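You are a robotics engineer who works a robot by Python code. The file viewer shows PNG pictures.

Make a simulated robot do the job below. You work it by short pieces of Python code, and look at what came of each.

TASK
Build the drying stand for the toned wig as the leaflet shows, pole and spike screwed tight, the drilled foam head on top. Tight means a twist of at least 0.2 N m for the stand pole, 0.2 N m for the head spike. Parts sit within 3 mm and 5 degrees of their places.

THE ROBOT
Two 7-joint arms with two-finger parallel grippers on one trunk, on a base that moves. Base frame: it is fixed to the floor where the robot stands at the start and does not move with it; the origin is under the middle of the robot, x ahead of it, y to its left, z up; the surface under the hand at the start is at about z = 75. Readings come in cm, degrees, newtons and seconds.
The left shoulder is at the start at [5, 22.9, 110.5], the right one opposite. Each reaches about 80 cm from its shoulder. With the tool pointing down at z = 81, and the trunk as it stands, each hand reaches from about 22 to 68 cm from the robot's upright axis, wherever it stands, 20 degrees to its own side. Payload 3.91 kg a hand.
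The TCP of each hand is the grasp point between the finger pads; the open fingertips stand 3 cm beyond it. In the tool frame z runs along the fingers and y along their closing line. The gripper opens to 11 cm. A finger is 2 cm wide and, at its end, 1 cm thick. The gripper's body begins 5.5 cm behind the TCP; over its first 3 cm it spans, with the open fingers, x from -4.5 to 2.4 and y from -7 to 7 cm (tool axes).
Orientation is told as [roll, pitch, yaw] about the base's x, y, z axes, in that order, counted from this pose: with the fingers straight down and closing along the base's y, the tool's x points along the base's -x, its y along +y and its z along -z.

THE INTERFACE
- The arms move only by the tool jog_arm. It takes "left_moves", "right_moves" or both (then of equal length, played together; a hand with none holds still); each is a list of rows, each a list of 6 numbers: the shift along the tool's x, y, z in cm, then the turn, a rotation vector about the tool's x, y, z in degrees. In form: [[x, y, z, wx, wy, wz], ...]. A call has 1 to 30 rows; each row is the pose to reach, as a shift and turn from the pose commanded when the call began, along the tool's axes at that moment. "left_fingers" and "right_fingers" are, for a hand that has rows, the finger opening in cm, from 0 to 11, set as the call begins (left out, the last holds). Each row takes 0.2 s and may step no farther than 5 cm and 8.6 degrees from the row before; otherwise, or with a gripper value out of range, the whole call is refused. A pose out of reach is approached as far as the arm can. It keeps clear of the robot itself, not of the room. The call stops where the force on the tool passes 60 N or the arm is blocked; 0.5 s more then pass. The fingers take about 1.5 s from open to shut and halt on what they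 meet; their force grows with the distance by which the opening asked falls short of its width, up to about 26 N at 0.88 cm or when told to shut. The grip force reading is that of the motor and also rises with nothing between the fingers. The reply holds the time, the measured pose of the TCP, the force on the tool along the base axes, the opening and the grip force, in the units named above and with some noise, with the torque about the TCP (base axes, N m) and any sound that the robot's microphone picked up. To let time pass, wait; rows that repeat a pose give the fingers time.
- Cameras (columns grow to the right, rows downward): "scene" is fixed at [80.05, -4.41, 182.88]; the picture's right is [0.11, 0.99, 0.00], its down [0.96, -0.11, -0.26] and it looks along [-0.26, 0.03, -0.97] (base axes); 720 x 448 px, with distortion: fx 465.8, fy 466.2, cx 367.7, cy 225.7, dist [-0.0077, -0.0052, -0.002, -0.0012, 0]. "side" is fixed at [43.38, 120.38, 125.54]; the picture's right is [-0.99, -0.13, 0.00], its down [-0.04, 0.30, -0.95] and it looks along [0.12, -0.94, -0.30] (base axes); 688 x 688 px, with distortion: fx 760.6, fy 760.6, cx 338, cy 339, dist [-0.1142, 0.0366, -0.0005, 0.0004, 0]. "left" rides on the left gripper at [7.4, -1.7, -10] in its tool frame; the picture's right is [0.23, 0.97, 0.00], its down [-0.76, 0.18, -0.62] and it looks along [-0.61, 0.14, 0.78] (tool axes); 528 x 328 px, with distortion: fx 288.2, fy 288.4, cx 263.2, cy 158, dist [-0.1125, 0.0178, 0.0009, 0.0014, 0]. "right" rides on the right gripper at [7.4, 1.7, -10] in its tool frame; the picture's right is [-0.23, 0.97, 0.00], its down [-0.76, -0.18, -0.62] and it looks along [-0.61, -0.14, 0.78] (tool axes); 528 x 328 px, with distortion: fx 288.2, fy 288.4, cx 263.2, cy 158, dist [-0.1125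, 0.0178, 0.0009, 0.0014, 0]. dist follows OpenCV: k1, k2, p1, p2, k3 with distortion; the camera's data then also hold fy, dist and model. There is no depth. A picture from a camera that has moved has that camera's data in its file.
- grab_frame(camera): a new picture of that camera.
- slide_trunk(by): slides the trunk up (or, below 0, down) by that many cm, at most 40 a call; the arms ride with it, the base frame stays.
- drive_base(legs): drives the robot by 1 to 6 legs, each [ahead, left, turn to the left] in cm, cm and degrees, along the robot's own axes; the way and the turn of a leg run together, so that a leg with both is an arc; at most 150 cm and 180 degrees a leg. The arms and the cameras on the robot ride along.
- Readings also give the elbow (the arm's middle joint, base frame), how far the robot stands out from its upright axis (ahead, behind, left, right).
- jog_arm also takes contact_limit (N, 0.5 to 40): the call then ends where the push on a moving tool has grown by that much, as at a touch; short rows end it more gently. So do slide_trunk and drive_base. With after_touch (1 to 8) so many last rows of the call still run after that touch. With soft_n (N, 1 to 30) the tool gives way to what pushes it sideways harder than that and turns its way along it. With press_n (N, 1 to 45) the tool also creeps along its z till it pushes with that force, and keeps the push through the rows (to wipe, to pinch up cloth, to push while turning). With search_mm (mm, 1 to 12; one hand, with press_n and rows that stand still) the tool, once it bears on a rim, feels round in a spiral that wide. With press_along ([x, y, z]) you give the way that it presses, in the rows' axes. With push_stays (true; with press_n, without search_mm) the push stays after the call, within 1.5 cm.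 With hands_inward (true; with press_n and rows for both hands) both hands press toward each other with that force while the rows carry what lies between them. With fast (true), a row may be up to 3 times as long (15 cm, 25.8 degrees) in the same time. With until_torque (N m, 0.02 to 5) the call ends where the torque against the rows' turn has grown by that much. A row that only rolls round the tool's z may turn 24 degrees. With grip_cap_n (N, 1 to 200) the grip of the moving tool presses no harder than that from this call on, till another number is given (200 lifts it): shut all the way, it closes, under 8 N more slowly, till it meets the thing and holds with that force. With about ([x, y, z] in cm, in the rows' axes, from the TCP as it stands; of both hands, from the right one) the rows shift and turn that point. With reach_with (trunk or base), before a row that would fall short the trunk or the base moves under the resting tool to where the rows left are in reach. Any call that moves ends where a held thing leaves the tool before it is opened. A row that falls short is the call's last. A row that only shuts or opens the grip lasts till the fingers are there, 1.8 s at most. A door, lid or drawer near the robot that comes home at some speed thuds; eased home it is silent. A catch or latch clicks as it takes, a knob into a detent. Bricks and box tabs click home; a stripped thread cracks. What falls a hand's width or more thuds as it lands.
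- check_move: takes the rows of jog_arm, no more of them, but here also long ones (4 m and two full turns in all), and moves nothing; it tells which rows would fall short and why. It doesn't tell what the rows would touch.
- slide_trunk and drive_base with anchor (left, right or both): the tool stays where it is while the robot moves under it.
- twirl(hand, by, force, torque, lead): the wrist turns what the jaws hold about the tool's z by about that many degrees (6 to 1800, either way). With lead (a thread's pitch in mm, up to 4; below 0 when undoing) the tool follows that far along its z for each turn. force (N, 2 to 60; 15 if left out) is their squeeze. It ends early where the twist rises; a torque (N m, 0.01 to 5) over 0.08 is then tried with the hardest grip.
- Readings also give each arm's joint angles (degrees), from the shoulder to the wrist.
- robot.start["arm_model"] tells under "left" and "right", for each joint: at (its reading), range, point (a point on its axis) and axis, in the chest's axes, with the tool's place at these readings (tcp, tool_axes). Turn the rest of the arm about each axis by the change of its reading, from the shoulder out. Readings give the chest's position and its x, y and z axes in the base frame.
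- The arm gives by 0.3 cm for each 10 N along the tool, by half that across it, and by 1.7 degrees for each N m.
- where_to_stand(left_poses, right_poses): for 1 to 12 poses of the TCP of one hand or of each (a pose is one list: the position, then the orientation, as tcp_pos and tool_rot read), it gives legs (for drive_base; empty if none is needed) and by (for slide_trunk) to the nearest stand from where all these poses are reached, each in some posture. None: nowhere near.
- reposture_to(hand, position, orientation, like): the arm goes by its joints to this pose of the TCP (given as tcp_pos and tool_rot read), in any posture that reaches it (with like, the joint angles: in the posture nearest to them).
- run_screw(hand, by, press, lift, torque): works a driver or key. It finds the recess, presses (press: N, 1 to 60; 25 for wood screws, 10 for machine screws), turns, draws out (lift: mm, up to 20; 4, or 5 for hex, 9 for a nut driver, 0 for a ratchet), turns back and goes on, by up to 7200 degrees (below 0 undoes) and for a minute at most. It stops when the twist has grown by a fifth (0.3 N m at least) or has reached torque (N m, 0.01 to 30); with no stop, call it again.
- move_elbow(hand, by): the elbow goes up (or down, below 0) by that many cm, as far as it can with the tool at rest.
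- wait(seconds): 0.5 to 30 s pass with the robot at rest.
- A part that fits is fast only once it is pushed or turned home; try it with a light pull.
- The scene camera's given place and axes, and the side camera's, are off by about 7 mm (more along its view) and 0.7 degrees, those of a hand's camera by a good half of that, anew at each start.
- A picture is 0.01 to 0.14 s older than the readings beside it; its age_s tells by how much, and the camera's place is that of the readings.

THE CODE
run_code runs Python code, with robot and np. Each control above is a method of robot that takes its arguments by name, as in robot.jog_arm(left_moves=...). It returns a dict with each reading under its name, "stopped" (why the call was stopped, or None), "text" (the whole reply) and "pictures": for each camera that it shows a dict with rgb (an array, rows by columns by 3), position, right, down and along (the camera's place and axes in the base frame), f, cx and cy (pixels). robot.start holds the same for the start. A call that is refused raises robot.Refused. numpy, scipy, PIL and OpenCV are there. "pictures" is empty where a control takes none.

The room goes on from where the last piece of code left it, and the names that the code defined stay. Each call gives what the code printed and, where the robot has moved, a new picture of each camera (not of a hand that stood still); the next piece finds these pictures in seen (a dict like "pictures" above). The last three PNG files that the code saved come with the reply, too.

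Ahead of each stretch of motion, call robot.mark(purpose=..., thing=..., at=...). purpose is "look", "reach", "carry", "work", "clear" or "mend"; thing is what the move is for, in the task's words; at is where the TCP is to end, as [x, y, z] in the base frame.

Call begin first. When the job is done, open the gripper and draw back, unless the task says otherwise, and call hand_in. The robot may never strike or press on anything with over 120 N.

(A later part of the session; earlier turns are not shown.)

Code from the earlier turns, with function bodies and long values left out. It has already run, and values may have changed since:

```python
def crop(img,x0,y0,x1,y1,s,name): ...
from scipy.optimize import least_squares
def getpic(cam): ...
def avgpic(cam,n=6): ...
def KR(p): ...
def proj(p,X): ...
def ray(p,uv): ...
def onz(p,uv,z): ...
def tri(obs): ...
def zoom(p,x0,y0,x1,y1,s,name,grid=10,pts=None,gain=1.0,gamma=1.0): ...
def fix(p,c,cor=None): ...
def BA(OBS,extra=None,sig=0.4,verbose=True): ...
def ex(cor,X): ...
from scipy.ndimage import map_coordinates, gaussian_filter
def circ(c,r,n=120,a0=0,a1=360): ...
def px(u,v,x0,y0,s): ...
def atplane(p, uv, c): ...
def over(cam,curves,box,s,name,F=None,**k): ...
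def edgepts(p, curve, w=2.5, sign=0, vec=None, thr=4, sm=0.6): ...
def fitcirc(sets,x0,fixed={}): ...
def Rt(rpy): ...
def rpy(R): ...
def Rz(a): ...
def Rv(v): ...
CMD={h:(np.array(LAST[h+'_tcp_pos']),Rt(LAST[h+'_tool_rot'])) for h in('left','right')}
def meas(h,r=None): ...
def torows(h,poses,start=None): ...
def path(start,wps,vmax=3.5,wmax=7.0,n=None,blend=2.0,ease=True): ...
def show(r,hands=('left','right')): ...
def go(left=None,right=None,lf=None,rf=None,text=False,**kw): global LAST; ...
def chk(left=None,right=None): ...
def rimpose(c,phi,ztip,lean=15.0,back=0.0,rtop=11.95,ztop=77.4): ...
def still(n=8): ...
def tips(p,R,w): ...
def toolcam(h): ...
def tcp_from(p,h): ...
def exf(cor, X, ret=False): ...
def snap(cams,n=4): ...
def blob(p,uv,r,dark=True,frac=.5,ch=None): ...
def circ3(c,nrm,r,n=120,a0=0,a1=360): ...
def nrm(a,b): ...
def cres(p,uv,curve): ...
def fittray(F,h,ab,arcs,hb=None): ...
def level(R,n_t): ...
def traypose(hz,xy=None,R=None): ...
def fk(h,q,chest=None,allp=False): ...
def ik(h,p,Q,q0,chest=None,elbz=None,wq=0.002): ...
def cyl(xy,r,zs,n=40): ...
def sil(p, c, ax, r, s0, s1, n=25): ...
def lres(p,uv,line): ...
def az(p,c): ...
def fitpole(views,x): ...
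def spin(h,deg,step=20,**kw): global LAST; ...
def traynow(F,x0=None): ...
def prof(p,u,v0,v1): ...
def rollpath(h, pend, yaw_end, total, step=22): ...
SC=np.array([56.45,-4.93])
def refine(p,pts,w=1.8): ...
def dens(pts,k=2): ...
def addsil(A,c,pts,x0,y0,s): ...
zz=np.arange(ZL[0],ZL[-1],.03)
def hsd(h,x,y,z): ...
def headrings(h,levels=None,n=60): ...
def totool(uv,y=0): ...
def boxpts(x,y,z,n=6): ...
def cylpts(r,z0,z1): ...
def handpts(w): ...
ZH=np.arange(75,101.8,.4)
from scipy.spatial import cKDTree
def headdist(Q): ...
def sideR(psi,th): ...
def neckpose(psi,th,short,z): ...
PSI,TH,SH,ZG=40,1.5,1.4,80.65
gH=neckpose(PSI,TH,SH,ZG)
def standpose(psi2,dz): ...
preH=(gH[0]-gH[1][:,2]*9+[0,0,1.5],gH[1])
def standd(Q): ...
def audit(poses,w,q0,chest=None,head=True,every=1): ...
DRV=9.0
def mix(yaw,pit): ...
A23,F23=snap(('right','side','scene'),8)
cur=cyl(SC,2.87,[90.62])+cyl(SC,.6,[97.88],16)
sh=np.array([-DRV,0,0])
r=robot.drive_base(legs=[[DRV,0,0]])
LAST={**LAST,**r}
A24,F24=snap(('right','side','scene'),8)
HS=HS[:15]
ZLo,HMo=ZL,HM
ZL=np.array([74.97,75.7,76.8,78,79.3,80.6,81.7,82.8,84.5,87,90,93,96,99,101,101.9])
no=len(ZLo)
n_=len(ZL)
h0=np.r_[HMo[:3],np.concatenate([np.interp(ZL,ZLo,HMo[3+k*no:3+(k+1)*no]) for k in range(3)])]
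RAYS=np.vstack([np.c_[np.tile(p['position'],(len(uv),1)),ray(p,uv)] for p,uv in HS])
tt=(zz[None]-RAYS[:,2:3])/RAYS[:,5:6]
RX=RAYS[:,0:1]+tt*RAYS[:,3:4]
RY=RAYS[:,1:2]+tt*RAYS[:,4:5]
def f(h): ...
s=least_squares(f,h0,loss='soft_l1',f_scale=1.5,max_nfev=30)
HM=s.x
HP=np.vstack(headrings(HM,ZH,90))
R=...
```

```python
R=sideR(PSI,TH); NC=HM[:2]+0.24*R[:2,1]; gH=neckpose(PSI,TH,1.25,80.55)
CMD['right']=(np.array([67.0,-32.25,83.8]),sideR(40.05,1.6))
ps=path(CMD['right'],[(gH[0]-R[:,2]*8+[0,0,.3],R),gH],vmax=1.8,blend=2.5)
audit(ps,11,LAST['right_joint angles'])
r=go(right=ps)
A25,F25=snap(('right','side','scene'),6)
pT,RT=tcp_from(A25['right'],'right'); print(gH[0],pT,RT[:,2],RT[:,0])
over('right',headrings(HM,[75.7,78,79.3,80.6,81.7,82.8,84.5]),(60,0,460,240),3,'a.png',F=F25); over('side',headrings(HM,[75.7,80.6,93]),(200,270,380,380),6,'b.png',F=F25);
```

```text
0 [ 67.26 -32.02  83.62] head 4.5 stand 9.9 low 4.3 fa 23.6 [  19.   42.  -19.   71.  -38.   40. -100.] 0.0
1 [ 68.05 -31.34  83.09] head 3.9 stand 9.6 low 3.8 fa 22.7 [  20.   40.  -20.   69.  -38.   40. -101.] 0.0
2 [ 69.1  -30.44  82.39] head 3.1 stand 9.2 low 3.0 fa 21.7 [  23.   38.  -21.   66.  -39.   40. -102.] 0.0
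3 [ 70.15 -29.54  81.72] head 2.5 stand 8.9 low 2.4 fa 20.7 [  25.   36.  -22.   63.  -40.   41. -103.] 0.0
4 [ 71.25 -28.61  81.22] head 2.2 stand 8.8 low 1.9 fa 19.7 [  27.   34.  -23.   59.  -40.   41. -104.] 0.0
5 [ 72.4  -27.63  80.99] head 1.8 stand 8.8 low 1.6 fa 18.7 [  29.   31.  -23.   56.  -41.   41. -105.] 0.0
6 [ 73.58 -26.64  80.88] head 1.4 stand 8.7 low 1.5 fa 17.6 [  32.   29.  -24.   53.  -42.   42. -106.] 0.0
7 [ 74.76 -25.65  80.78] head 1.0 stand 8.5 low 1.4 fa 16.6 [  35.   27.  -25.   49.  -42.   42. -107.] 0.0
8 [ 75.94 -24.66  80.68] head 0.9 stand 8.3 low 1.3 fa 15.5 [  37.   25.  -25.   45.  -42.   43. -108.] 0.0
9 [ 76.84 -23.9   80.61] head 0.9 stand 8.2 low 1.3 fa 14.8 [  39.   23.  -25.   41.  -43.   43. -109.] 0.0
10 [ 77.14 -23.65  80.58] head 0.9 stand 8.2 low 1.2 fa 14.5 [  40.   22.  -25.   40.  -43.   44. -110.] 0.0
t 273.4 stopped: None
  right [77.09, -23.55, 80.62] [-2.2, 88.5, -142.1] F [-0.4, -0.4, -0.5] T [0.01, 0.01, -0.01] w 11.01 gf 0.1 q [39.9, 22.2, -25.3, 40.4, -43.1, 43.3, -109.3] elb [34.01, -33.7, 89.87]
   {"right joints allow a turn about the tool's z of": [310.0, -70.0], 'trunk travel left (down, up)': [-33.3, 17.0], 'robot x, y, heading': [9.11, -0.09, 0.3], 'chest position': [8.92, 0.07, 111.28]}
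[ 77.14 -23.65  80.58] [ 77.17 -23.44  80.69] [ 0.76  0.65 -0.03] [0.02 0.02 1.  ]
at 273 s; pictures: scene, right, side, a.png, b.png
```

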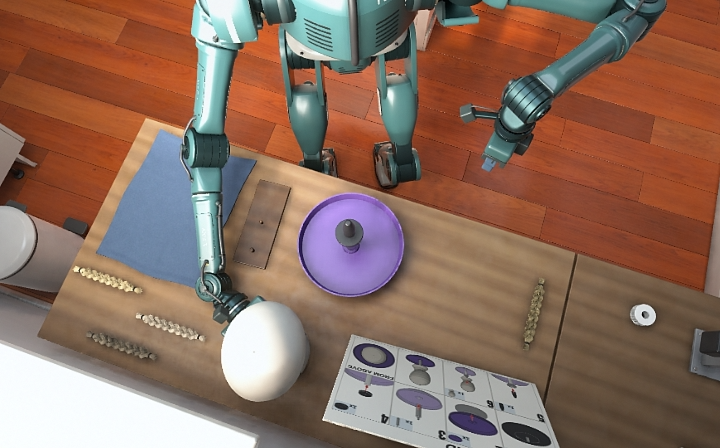

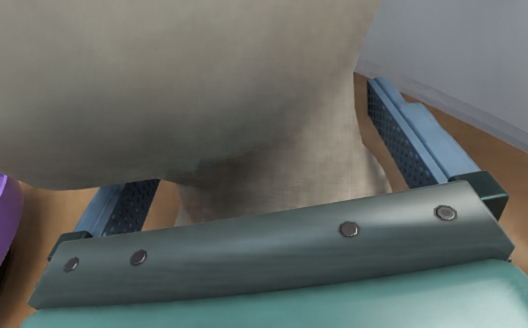

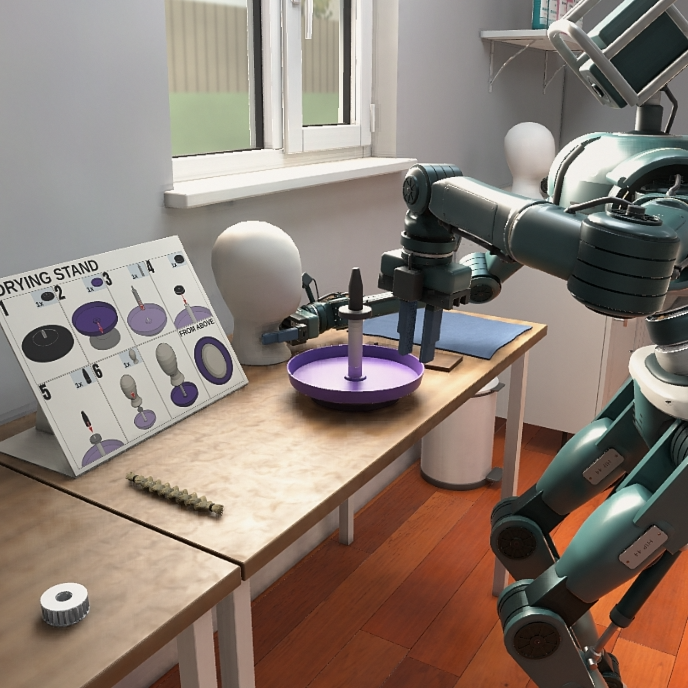

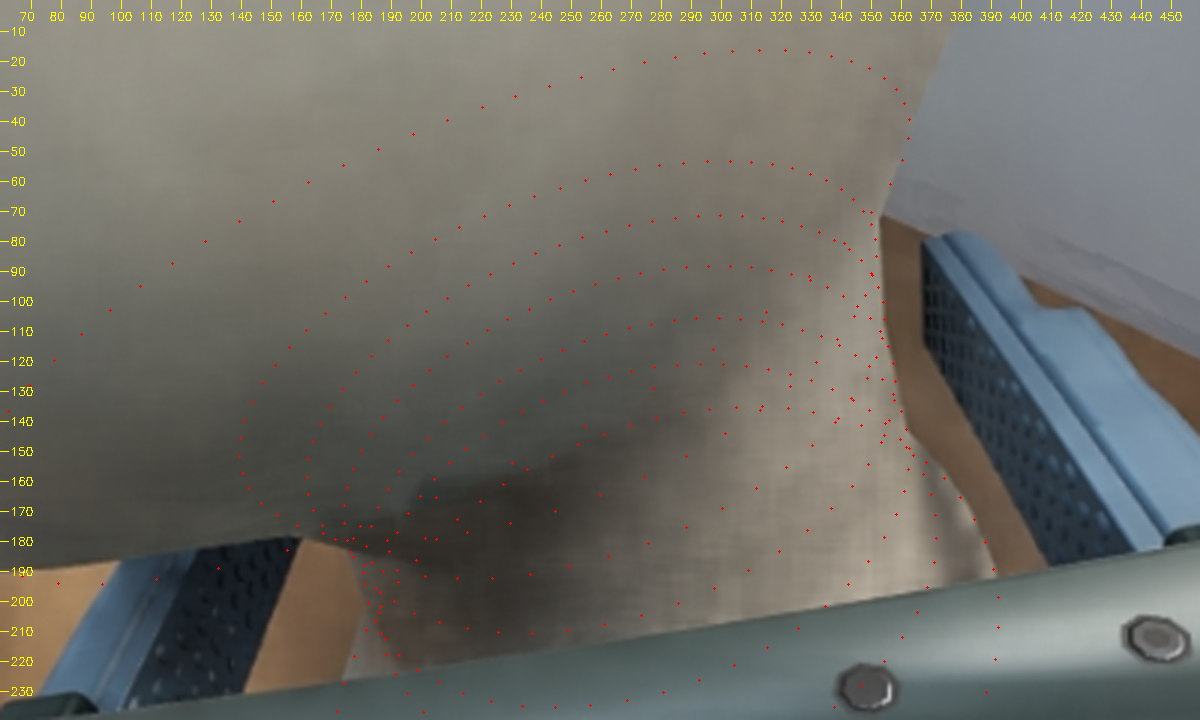

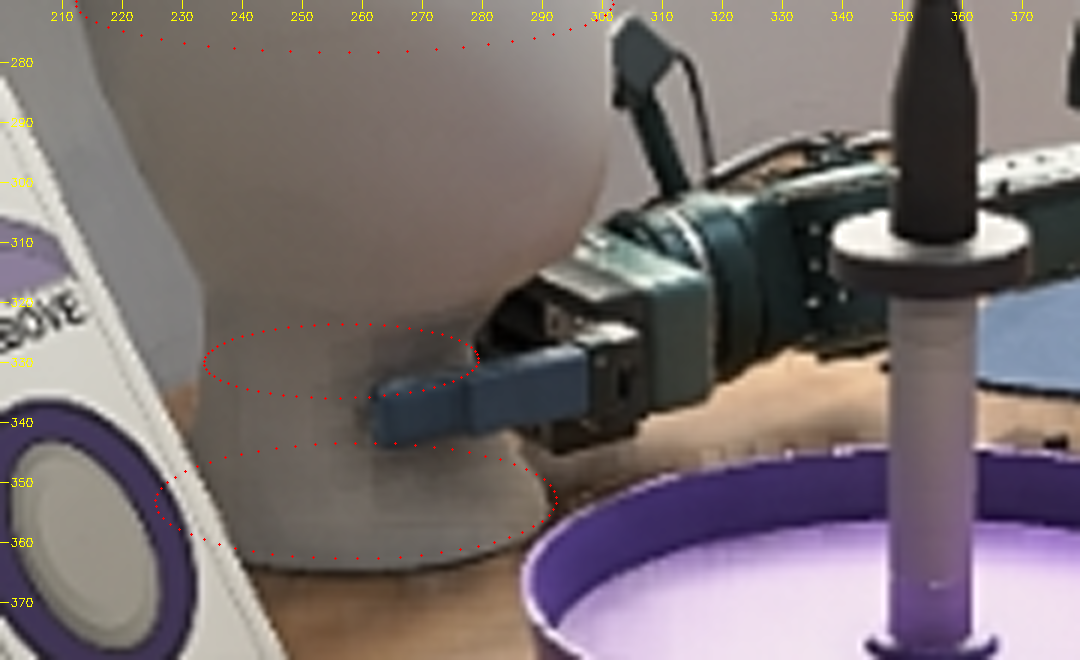

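```python
r=go(right=[CMD['right']]*2,rf=0,grip_cap_n=16)
A26,F26=snap(('right','side','scene'),6)
pT,RT=tcp_from(A26['right'],'right'); print(pT,RT[:,2],RT[:,0])
for F in(F25,F26): print(blob(F['scene'],(253.6,351.4),3))
d=np.abs(F25['side']['rgb'].astype(float)-F26['side']['rgb']).mean(2)
zoom(np.repeat(np.clip(d*5,0,255).astype(np.uint8)[...,None],3,2),195,210,340,375,5,'a.png')
over('side',headrings(HM,[75.7,80.6,93,99]),(195,210,340,375),5,'b.png',F=F26);
```

```text
t 274.7 stopped: None
  right [77.08, -23.55, 80.6] [-0.1, 88.5, -140.1] F [-0.4, 0.8, -0.1] T [-0.02, 0.01, -0.02] w 9.51 gf 15.1 q [39.9, 22.2, -25.4, 40.4, -43.1, 43.3, -109.3] elb [34.01, -33.7, 89.87]
   {"right joints allow a turn about the tool's z of": [310.0, -70.0], 'trunk travel left (down, up)': [-33.3, 17.0], 'robot x, y, heading': [9.11, -0.09, 0.3], 'chest position': [8.92, 0.07, 111.28]}
[ 77.16 -23.45  80.68] [ 0.76  0.65 -0.03] [0.02 0.02 1.  ]
[253.5 351.5]
[253.36 352.3 ]
at 275 s; pictures: scene, right, side, a.png, b.png
```

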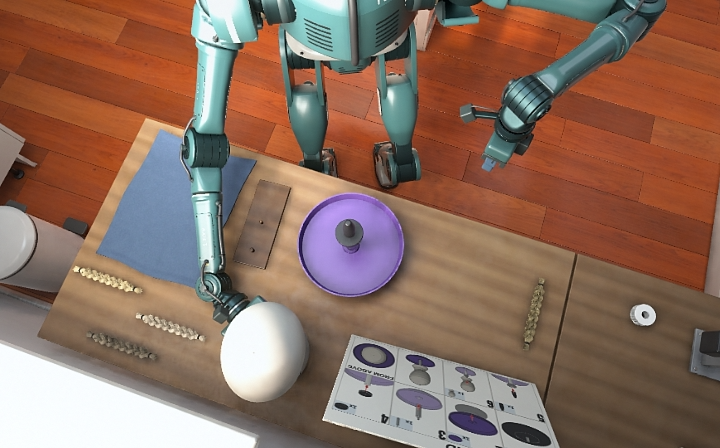

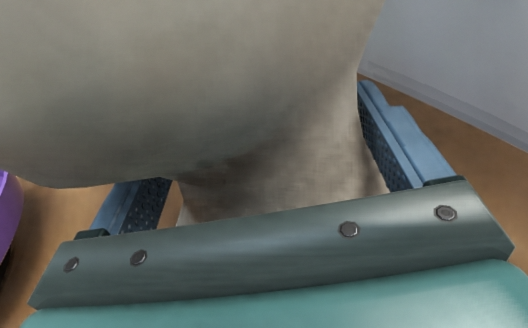

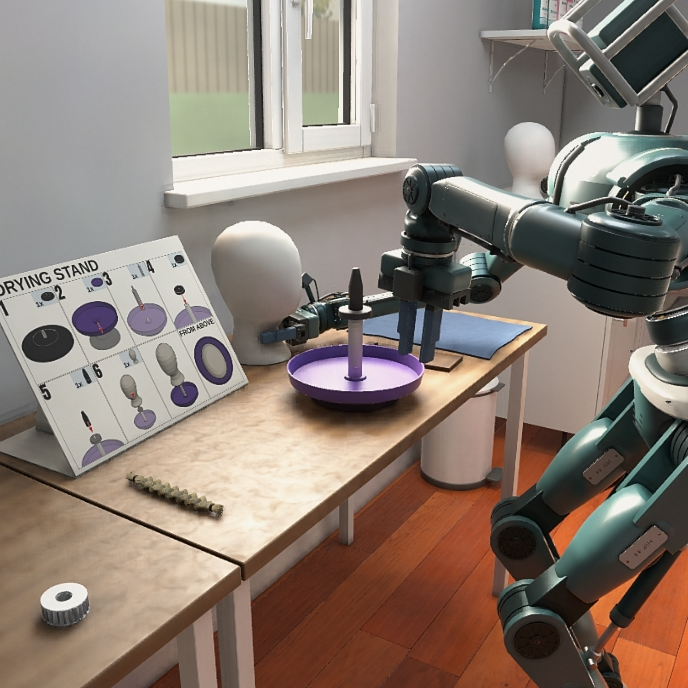

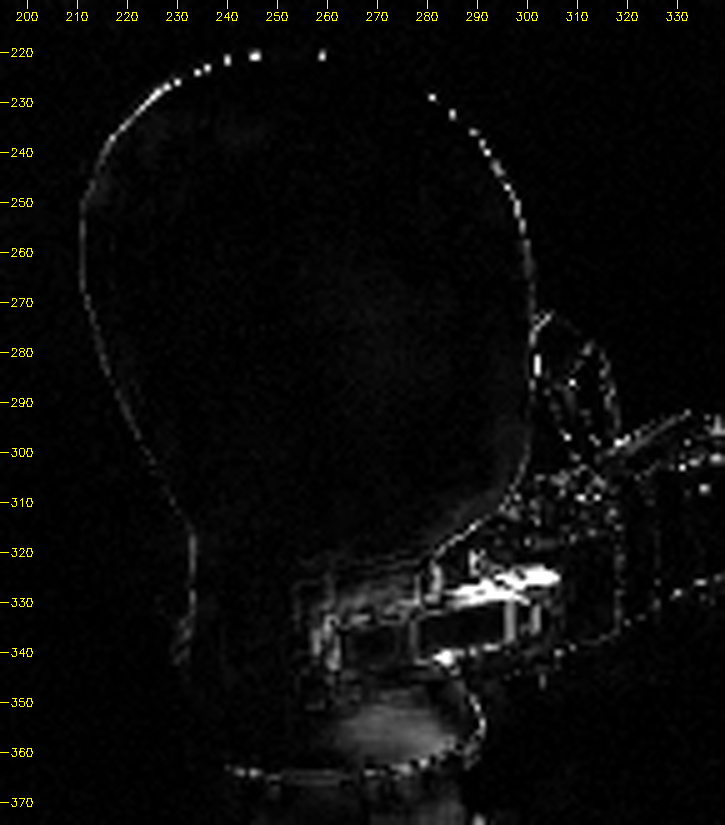

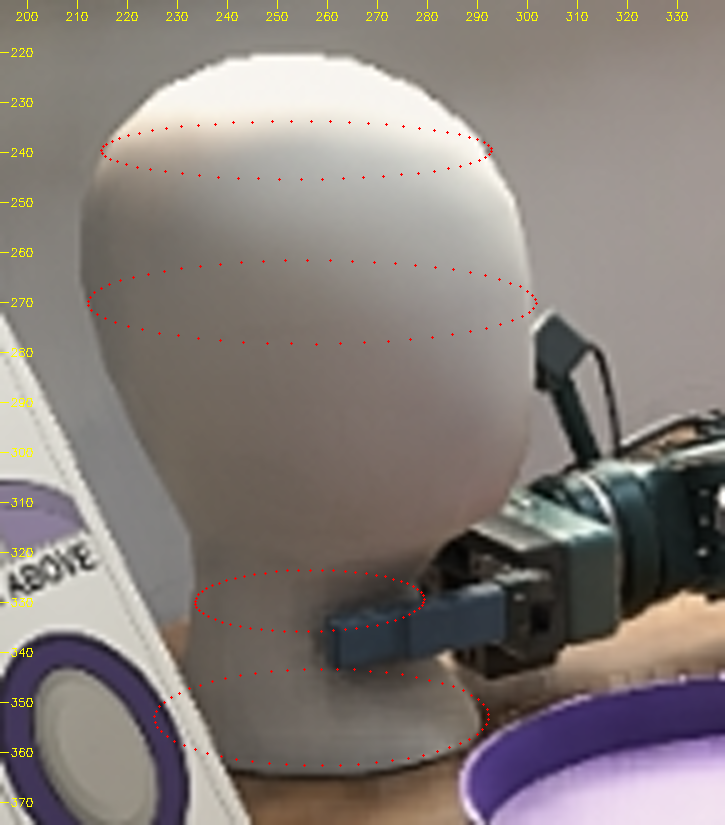

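```python
pG,RG=pT.copy(),RT.copy()            # pose at the grip, from the picture
holeW=pG+RG@[0,0.03,1.25]; holeW[2]=75.0
cmdoff=CMD['right'][0]-pG; print(holeW,cmdoff)
PSI2=72; SC=np.array([56.44,-4.92])
def headpose(xy,zb,dpsi):
    Rr=Rz(dpsi); return np.r_[xy,zb]+Rr@(pG-holeW)+[0,-.12,-.08],Rr@CMD0[1]
CMD0=CMD['right']
hov=headpose(SC,99.2,PSI2-PSI); seat=headpose(SC,90.62,PSI2-PSI)
robot.mark(purpose='carry',thing='drilled foam head',at=[float(v) for v in seat[0]])
wps=[(CMD0[0]+[-.3,-.2,8],CMD0[1]),headpose([69.5,-18.5],100.3,14),headpose(SC+[.6,-.6],100.8,31),hov]
ps=path(CMD0,wps,vmax=2.3,blend=3.5); print(len(ps))
HPt=(HP[::7]-pG)@RG
print([round(float(standd(np.vstack([HPt,*handpts(9.5).values()])@R_.T+p_).min()),1) for p_,R_ in ps])
r=go(right=ps)
A27,F27=snap(('right','side','scene'),6)
pT,RT=tcp_from(A27['right'],'right'); print(pT,RT[:,2],RT[:,0])
def held(P_,pT,RT): return (np.asarray(P_)+[.14,-.04,0]-pG)@RG@RT.T+pT
hw=(holeW-pG)@RG@RT.T+pT; print('hole',hw)
cur=[held(c,pT,RT) for c in headrings(HM,[75.7,80.6,87,93,99])]+[circ(hw,1.25,20)]
over('side',cur,(290,80,420,330),4,'a.png',F=F27); over('scene',cur+[held([[78.21,-23.07,102.4]],pT,RT)],(270,120,430,300),5,'b.png',F=F27);
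```

```text
[ 78.13 -22.66  75.  ] [-0.02 -0.21 -0.09]
26
[8.5, 8.5, 8.5, 8.7, 9.2, 9.7, 9.9, 10.2, 11.0, 12.0, 13.3, 13.3, 13.1, 12.2, 11.1, 9.4, 7.4, 5.6, 3.9, 2.8, 2.6, 2.9, 3.5, 3.9, 4.1, 4.2]
t 280.2 stopped: None
  right [56.22, -6.31, 104.87] [-0.2, 88.5, -108.3] F [0.3, 0.4, -0.5] T [0.05, 0.02, 0.01] w 9.51 gf 15.2 q [50.6, 51.7, -52.1, 113.7, -55.0, 24.9, -52.6] elb [30.58, -46.19, 99.0]
   {"right joints allow a turn about the tool's z of": [330.0, -130.0], 'trunk travel left (down, up)': [-33.3, 17.0], 'robot x, y, heading': [9.11, -0.09, 0.3], 'chest position': [9.04, -0.1, 111.03]}
[ 56.12  -6.15 104.9 ] [ 0.31  0.95 -0.03] [0.01 0.03 1.  ]
hole [56.53 -4.96 99.23]
at 280 s; pictures: scene, right, side, a.png, b.png
```

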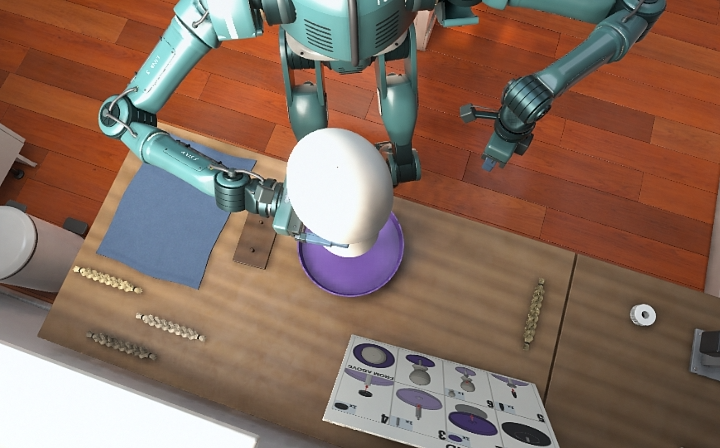

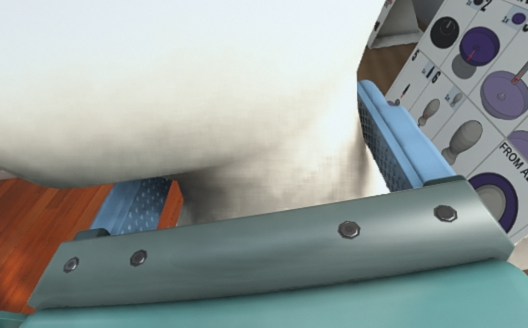

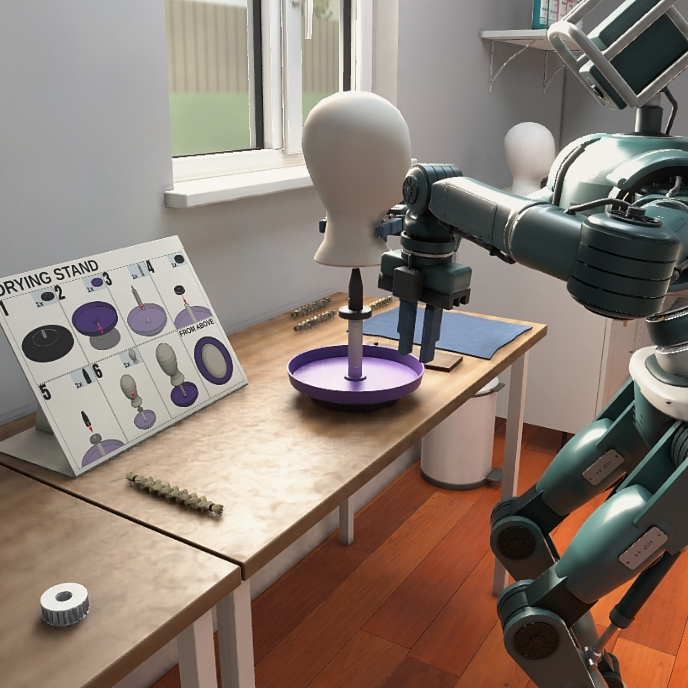

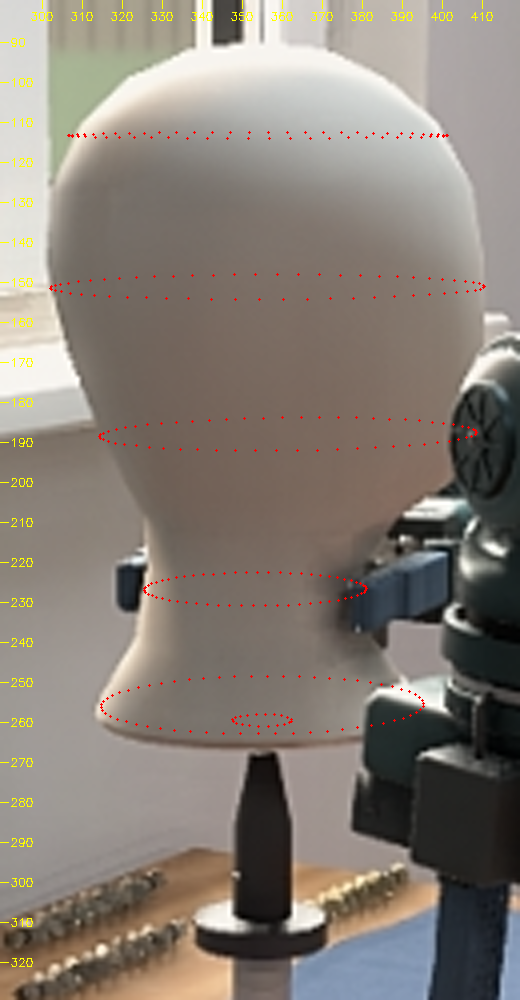

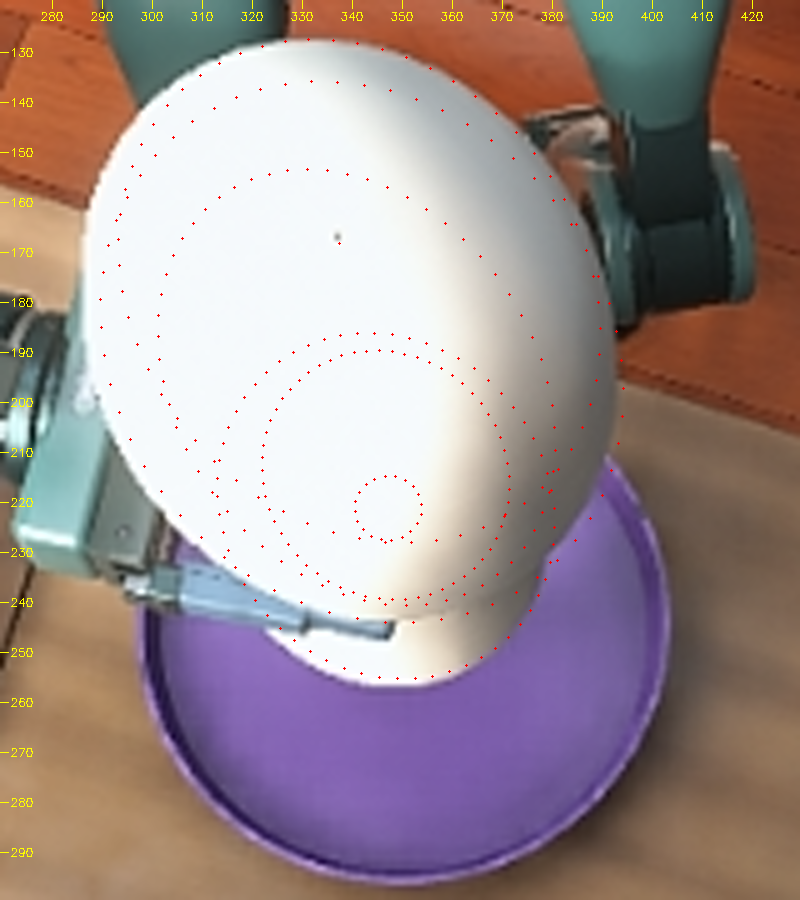

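```python
p0,Q=CMD['right']; d=np.array([-0.17,0.03,0])
zs=[.4,.8,1.15,1.5,1.9,2.3,2.7,3.1,3.5,3.9,4.3,4.7,5.1,5.5,5.9,6.3,6.7,7.1,7.5,7.85,8.15,8.4,8.6,8.8,9.0]
r=go(right=[(p0+d+[0,0,-z],Q) for z in zs],contact_limit=5)
A28,F28=snap(('right','side','scene'),6)
pT,RT=tcp_from(A28['right'],'right'); hw=(holeW-pG)@RG@RT.T+pT; print('hole',hw)
cur=[held(c,pT,RT) for c in headrings(HM,[75.7,80.6,87,93,99])]+[circ(hw,1.25,20)]
over('side',cur,(290,110,420,350),4,'a.png',F=F28);
```

```text
t 285.7 stopped: stopped in row 25 (right hand): the force on the tool changed by as much as was asked; the commanded pose now lies on the row's line, as far along as the tool got
  right [55.9, -6.08, 96.45] [0.3, 88.5, -107.7] F [0.1, 2.6, -0.1] T [0.04, 0.0, 0.0] w 9.46 gf 14.1 q [35.6, 46.9, -47.2, 109.0, -52.3, 27.5, -69.1] elb [28.26, -44.93, 93.75]
   {"right joints allow a turn about the tool's z of": [340.0, -110.0], 'trunk travel left (down, up)': [-33.1, 17.2], 'robot x, y, heading': [9.11, -0.09, 0.4], 'chest position': [9.04, -0.07, 111.03], 'stopped in row 25 (right hand)': "the force on the tool changed by as much as was asked; the commanded pose now lies on the row's line, as far along as the tool got"}
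hole [56.36 -4.88 90.9 ]
at 286 s; pictures: scene, right, side, a.png
```

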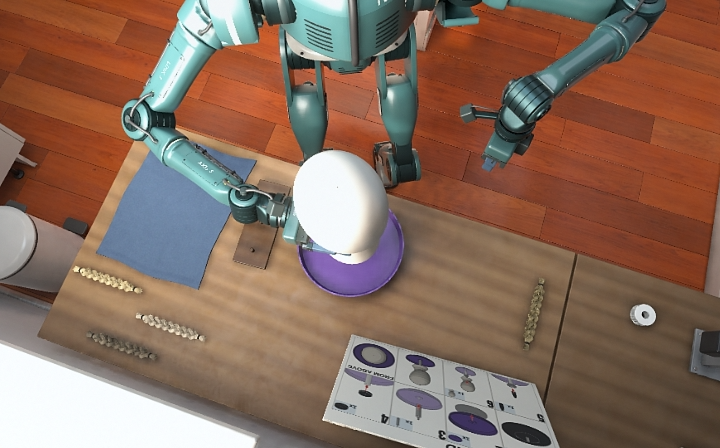

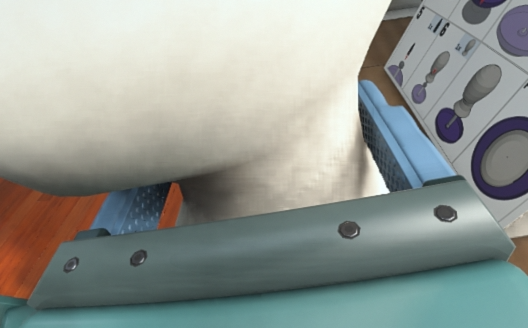

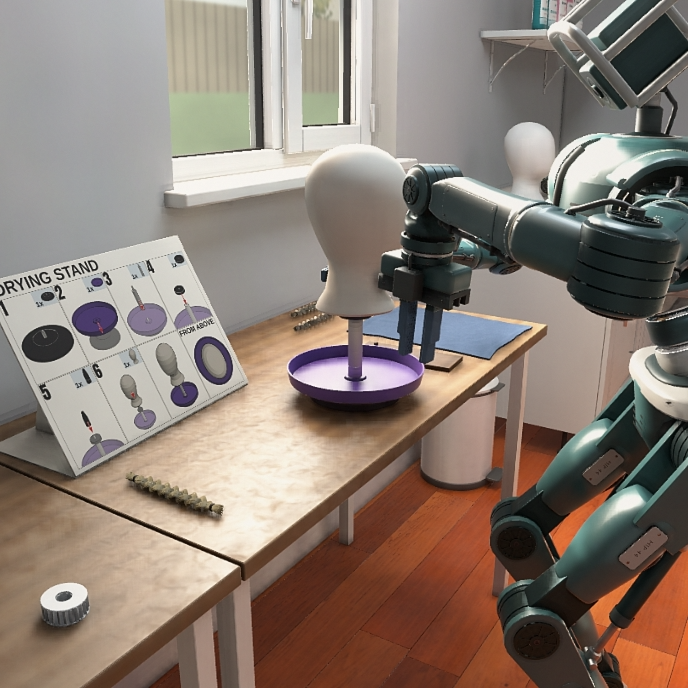

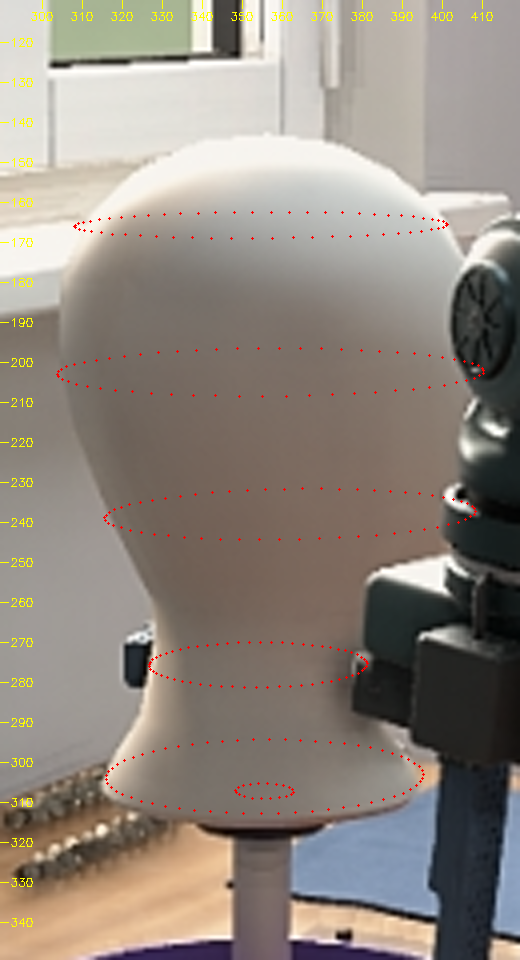

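```python
def vedge(p,u,v0,v1):
    g=gaussian_filter(p['rgb'][:,u-1:u+2].astype(float).mean((1,2)),.5); s=np.arange(v0,v1,.05); pr=map_coordinates(g,[s],order=3); d=np.abs(np.gradient(pr)); return s[d.argmax()]
def lowedge(F,us,v0,v1): return np.array([(u,vedge(F['side'],u,v0,v1)) for u in us])
# near lower edge of the foot: hovering picture as reference
e27=lowedge(F27,[325,330,335,340,370,375],261,270); e28=lowedge(F28,[325,330,335,380,385],309,319)
print(e27,e28)
def footz(F,e,xy):
    out=[]
    for uv in e:
        s=least_squares(lambda z:(lambda q:[hsd(np.r_[xy,HM[2]+32,HM[3:]],q[0],q[1],75.6)])(onz(F['side'],uv,z[0])[0]),[np.interp(uv[1],[266,315],[99,90.5])]); out.append(s.x[0])
    return np.array(out)
print(footz(F27,e27,[56.6,-5.0]),footz(F28,e28,SC))
print('top',atplane(F27['side'],[(355,vedge(F27['side'],355,86,95))],np.r_[SC,0]),atplane(F28['side'],[(355,vedge(F28['side'],355,139,148))],np.r_[SC,0]),atplane(F25['side'],[(252,vedge(F25['side'],252,216,225))],np.r_[78.2,-22.8,0]))
dot=blob(F28['scene'],(337,187),3); print(dot,[onz(F28['scene'],dot,z) for z in(117.6,118.0)],onz(F25['scene'],(253.5,351.5),102.0),onz(F25['scene'],(253.5,351.5),102.4))
zoom(F28['side'],305,285,405,335,11,'a.png',gamma=.8);
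```

```text
[[325.   265.  ]
 [330.   265.6 ]
 [335.   266.15]
 [340.   266.6 ]
 [370.   266.1 ]
 [375.   265.7 ]] [[325.   314.45]
 [330.   314.45]
 [335.   315.55]
 [380.   314.35]
 [385.   311.4 ]]
[99.23 99.26 99.27 99.26 99.29 99.27] [90.8  91.   90.94 90.92 91.21]
top [[ -0.28 126.81]] [[ -0.23 118.48]] [[ -0.31 102.7 ]]
[337.  186.5] [array([[ 56.18,  -5.76, 117.6 ]]), array([[ 56.33,  -5.75, 118.  ]])] [[ 78.24 -23.03 102.  ]] [[ 78.25 -22.94 102.4 ]]
at 286 s; pictures: a.png
```

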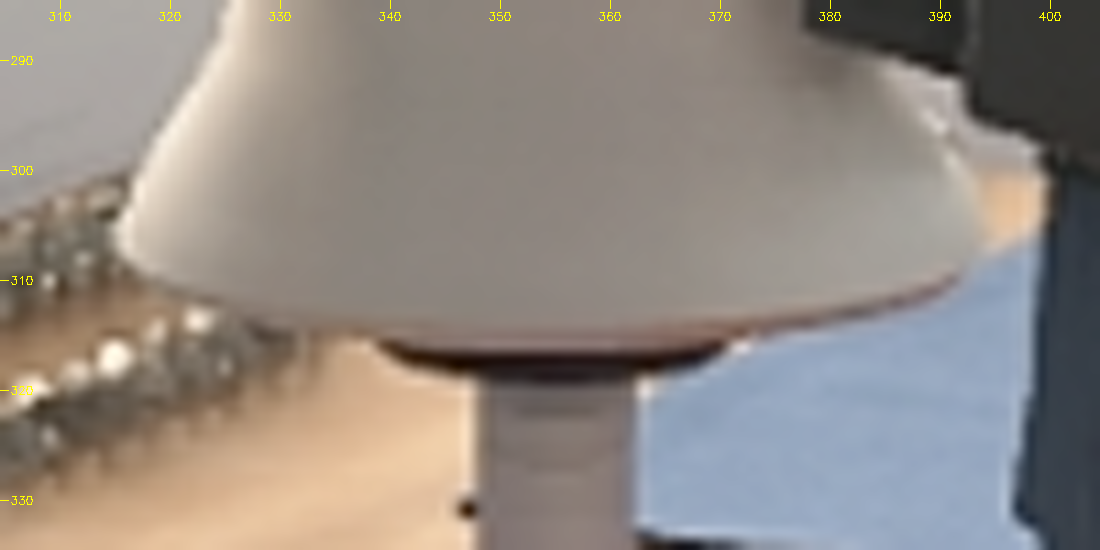

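```python
robot.mark(purpose='work',thing='drilled foam head',at=[55.9,-6.0,96.1])
p0,Q=CMD['right']; d=np.array([0.02,0.08,0])
r=go(right=[(p0+d+[0,0,-z],Q) for z in(.1,.2,.3,.38,.46,.54,.62,.7,.7,.7)],contact_limit=12)
print(r['text'][-500:])
A29,F29=snap(('right','side','scene'),6)
e29=lowedge(F29,[325,330,335,380],310,320); print(footz(F29,e29,SC))
print('top',atplane(F29['side'],[(355,vedge(F29['side'],355,140,150))],np.r_[SC,0]))
dot=blob(F29['scene'],(337,187),3); print(dot,onz(F29['scene'],dot,118.0))
zoom(F29['side'],305,285,405,335,11,'a.png',gamma=.8);
```

```text
t 287.8 stopped: None
  right [56.01, -6.0, 96.37] [33.0, 88.6, -75.0] F [0.2, 2.5, 11.3] T [0.01, -0.34, 0.07] w 9.41 gf 15.1 q [35.0, 46.2, -46.8, 108.5, -52.2, 27.9, -70.5] elb [28.04, -44.33, 93.37]
   {"right joints allow a turn about the tool's z of": [340.0, -110.0], 'trunk travel left (down, up)': [-33.1, 17.2], 'robot x, y, heading': [9.11, -0.09, 0.3], 'chest position': [9.06, -0.01, 111.04]}
03]
right_ft_torque: [0.01, -0.34, 0.07]
right_grip_width: 9.41
right_finger_force: 15.1
right_joint angles: [35.0, 46.2, -46.8, 108.5, -52.2, 27.9, -70.5]
right_elbow: [28.04, -44.33, 93.37]
right joints allow a turn about the tool's z of: [340.0, -110.0]
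trunk travel left (down, up): [-33.1, 17.2]
robot x, y, heading: [9.11, -0.09, 0.3]
stands out: [53.4, 29.5, 57.6, 51.7]
chest position: [9.06, -0.01, 111.04]
chest axes: [[1.0, 0.0008, 0.0009], [-0.0008, 1.0, -0.0003], [-0.0009, 0.0003, 1.0]]
[90.07 90.44 90.77 90.87]
top [[ -0.23 118.44]]
[340.33 188.11] [[ 56.63  -5.28 118.  ]]
at 288 s; pictures: scene, right, side, a.png
```

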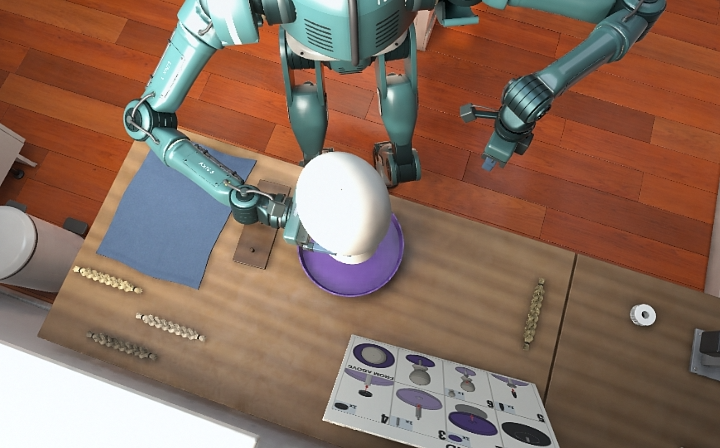

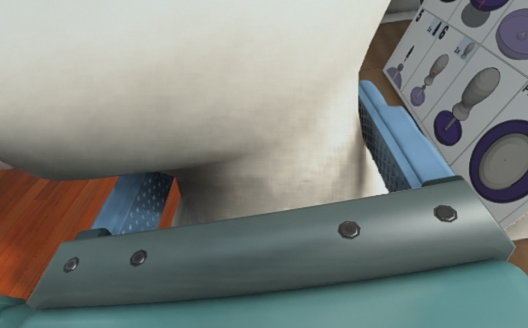

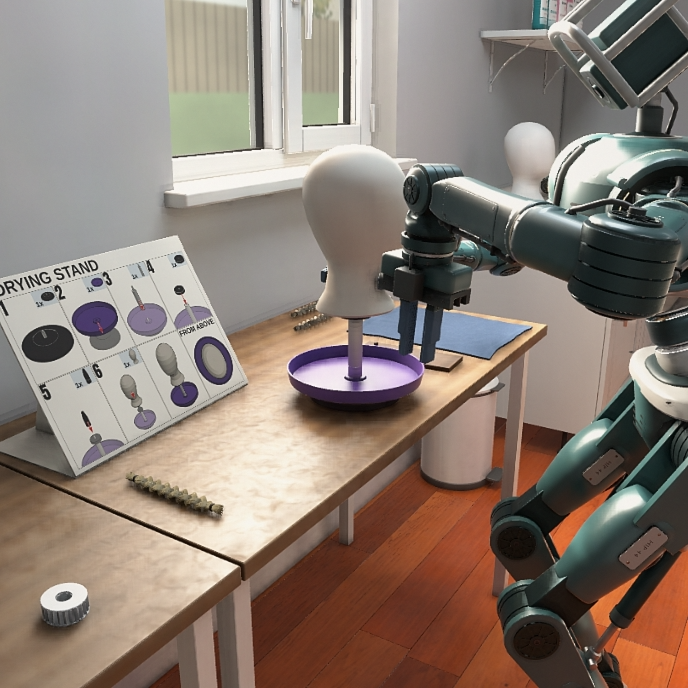

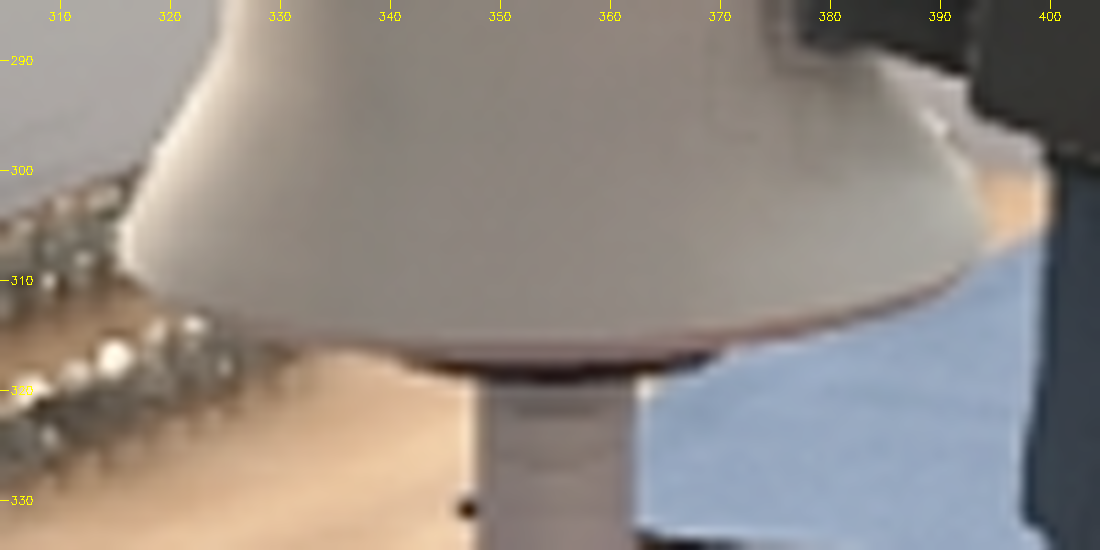

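```python
p0,Q=CMD['right']
r=go(right=[(p0+[0,0,-z],Q) for z in(.12,.24,.36,.48,.56,.56,.56)],contact_limit=13)
print([l for l in r['text'].split('\n') if 'sound' in l or 'mean' in l or 'hear' in l])
A30,F30=snap(('right','side','scene'),6)
for F in(F28,F29,F30):
    print('top',np.round(atplane(F['side'],[(u,vedge(F['side'],u,139,152)) for u in(345,350,355,360,365)],np.r_[SC,0])[:,1],2),'bottom v',[round(vedge(F['side'],u,314,318.4),2) for u in(350,355,360)],'pole',vedge(F['side'],355,376,384))
dot=blob(F30['scene'],(340,188),3); print(dot,onz(F30['scene'],dot,118.0))
zoom(F30['side'],305,285,405,335,11,'a.png',gamma=.8);
```

```text
t 289.4 stopped: None
  right [55.95, -6.1, 95.97] [48.1, 88.5, -60.0] F [0.2, 1.3, 14.4] T [-0.01, -0.36, 0.07] w 9.4 gf 14.2 q [34.4, 45.9, -46.3, 108.1, -52.1, 28.2, -71.6] elb [28.2, -43.93, 93.08]
   {"right joints allow a turn about the tool's z of": [340.0, -110.0], 'trunk travel left (down, up)': [-33.1, 17.2], 'robot x, y, heading': [9.11, -0.09, 0.3], 'chest position': [9.03, -0.01, 111.04]}
['left_mean force: [0.09, 0.13, -0.04]', 'right_mean force: [-0.5, 1.7, 14.92]']
top [118.3  118.45 118.48 118.46 118.31] bottom v [np.float64(316.5), np.float64(316.5), np.float64(316.5)] pole 381.3500000000012
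top [118.3  118.39 118.44 118.3  118.25] bottom v [np.float64(317.5), np.float64(317.6), np.float64(317.4)] pole 381.3500000000012
top [118.3  118.38 118.44 118.3  118.16] bottom v [np.float64(317.45), np.float64(317.6), np.float64(317.45)] pole 381.3500000000012
[341.5 189. ] [[ 56.79  -5.13 118.  ]]
at 289 s; pictures: scene, right, side, a.png
```

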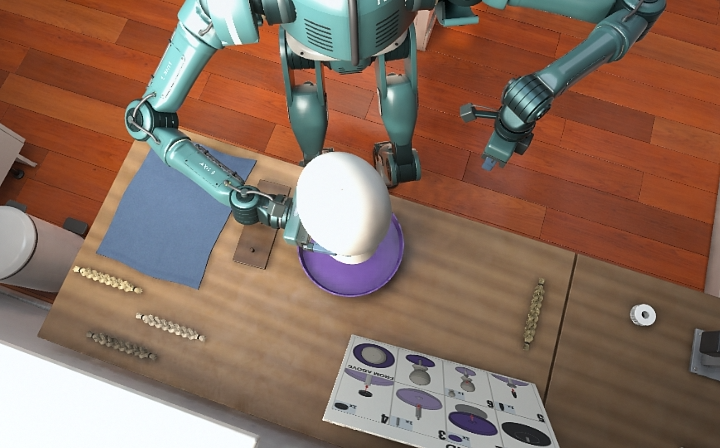

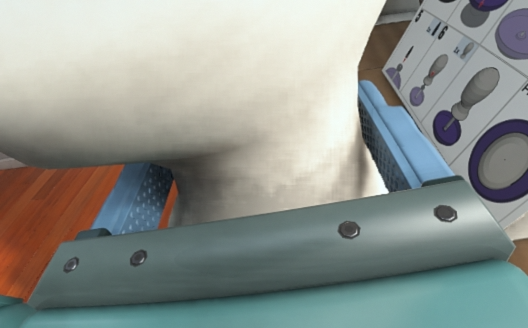

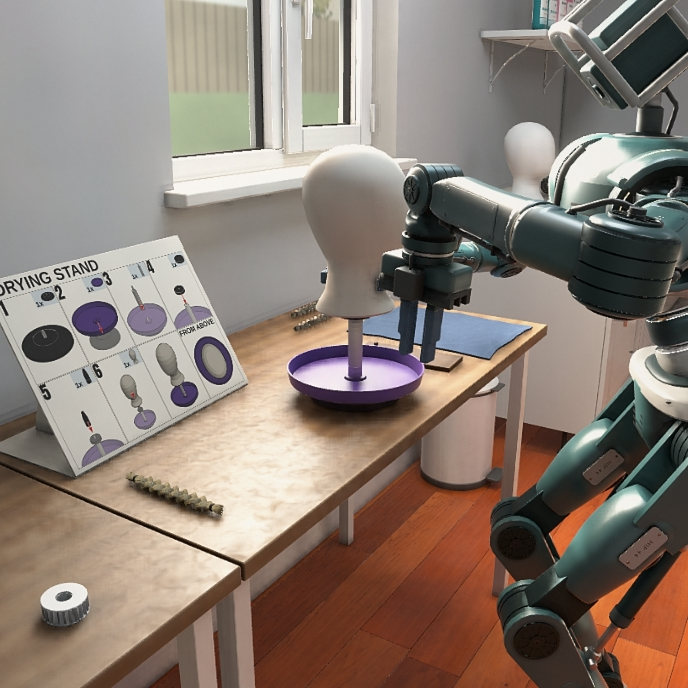

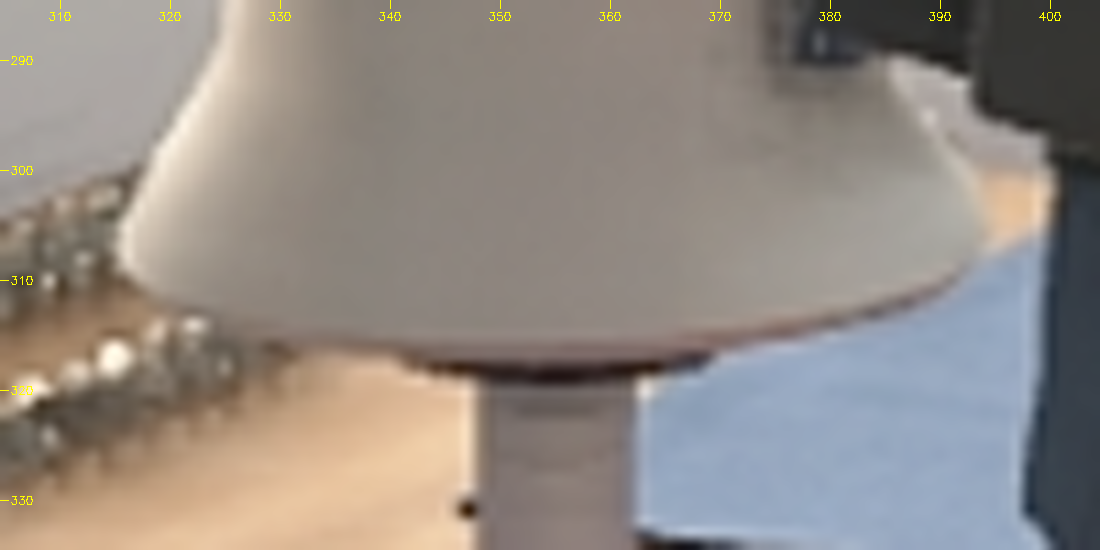

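```python
p0,Q=CMD['right']; p1=p0+[0,0,0.75]
back=p1-Q[:,2]*15+[0,0,0.2]
robot.mark(purpose='clear',thing='drilled foam head',at=[float(v) for v in back])
r=go(right=[(p0+[0,0,.45],Q),(p1,Q)])
r=go(right=[(p1+[0,0,.3],Q)]*2,rf=11)
if r['right_grip_width']>10.7:
    ps=path(CMD['right'],[(back,Q)],vmax=2.4)
    c=robot.check_move(right_moves=torows('right',ps)); print(c['text'])
    if 'every row' in c['text']: r=go(right=ps)
A31,F31=snap(('right','side','scene'),8)
F=F31
print('top',np.round(atplane(F['side'],[(u,vedge(F['side'],u,139,152)) for u in(345,350,355,360,365)],np.r_[SC,0])[:,1],2),'bottom v',[round(vedge(F['side'],u,314,318.4),2) for u in(350,355,360)])
dot=blob(F31['scene'],(340,188),3); print(dot,onz(F31['scene'],dot,118.0))
zoom(F31['side'],280,130,430,415,4,'a.png',gamma=.8); zoom(F31['right'],120,0,420,220,4,'b.png',gamma=.8);
```

```text
t 290.1 stopped: None
  right [55.96, -6.13, 95.99] [28.9, 88.6, -78.9] F [0.4, 2.1, 4.3] T [0.0, -0.26, 0.01] w 9.4 gf 14.8 q [34.7, 46.2, -46.6, 108.3, -52.2, 28.0, -70.8] elb [27.9, -44.01, 93.33]
   {"right joints allow a turn about the tool's z of": [340.0, -110.0], 'trunk travel left (down, up)': [-33.1, 17.2], 'robot x, y, heading': [9.11, -0.09, 0.3], 'chest position': [9.1, -0.01, 111.02]}
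t 290.7 stopped: None
  right [56.03, -6.1, 96.21] [8.4, 88.6, -99.8] F [-0.1, 0.7, -0.8] T [0.04, 0.02, 0.03] w 11.0 gf 0.1 q [35.0, 46.5, -46.9, 108.6, -52.3, 27.8, -69.9] elb [28.04, -44.47, 93.46]
   {"right joints allow a turn about the tool's z of": [340.0, -110.0], 'trunk travel left (down, up)': [-33.1, 17.2], 'robot x, y, heading': [9.11, -0.09, 0.3], 'chest position': [9.05, 0.01, 111.03]}
every row is in reach
t 293.1 stopped: None
  right [51.2, -20.2, 96.49] [8.5, 88.8, -99.6] F [-0.2, -0.1, -0.4] T [-0.02, -0.03, 0.0] w 11.0 gf 0.2 q [7.8, 64.1, -18.4, 111.4, -30.1, 44.7, -87.6] elb [17.7, -50.45, 97.36]
   {"right joints allow a turn about the tool's z of": [290.0, -110.0], 'trunk travel left (down, up)': [-33.1, 17.2], 'robot x, y, heading': [9.11, -0.09, 0.3], 'chest position': [9.05, -0.0, 111.03]}
top [118.2  118.3  118.28 118.31 118.15] bottom v [np.float64(317.95), np.float64(318.15), np.float64(317.85)]
[343.  186.5] [[ 56.43  -4.86 118.  ]]
at 293 s; pictures: scene, right, side, a.png, b.png
```

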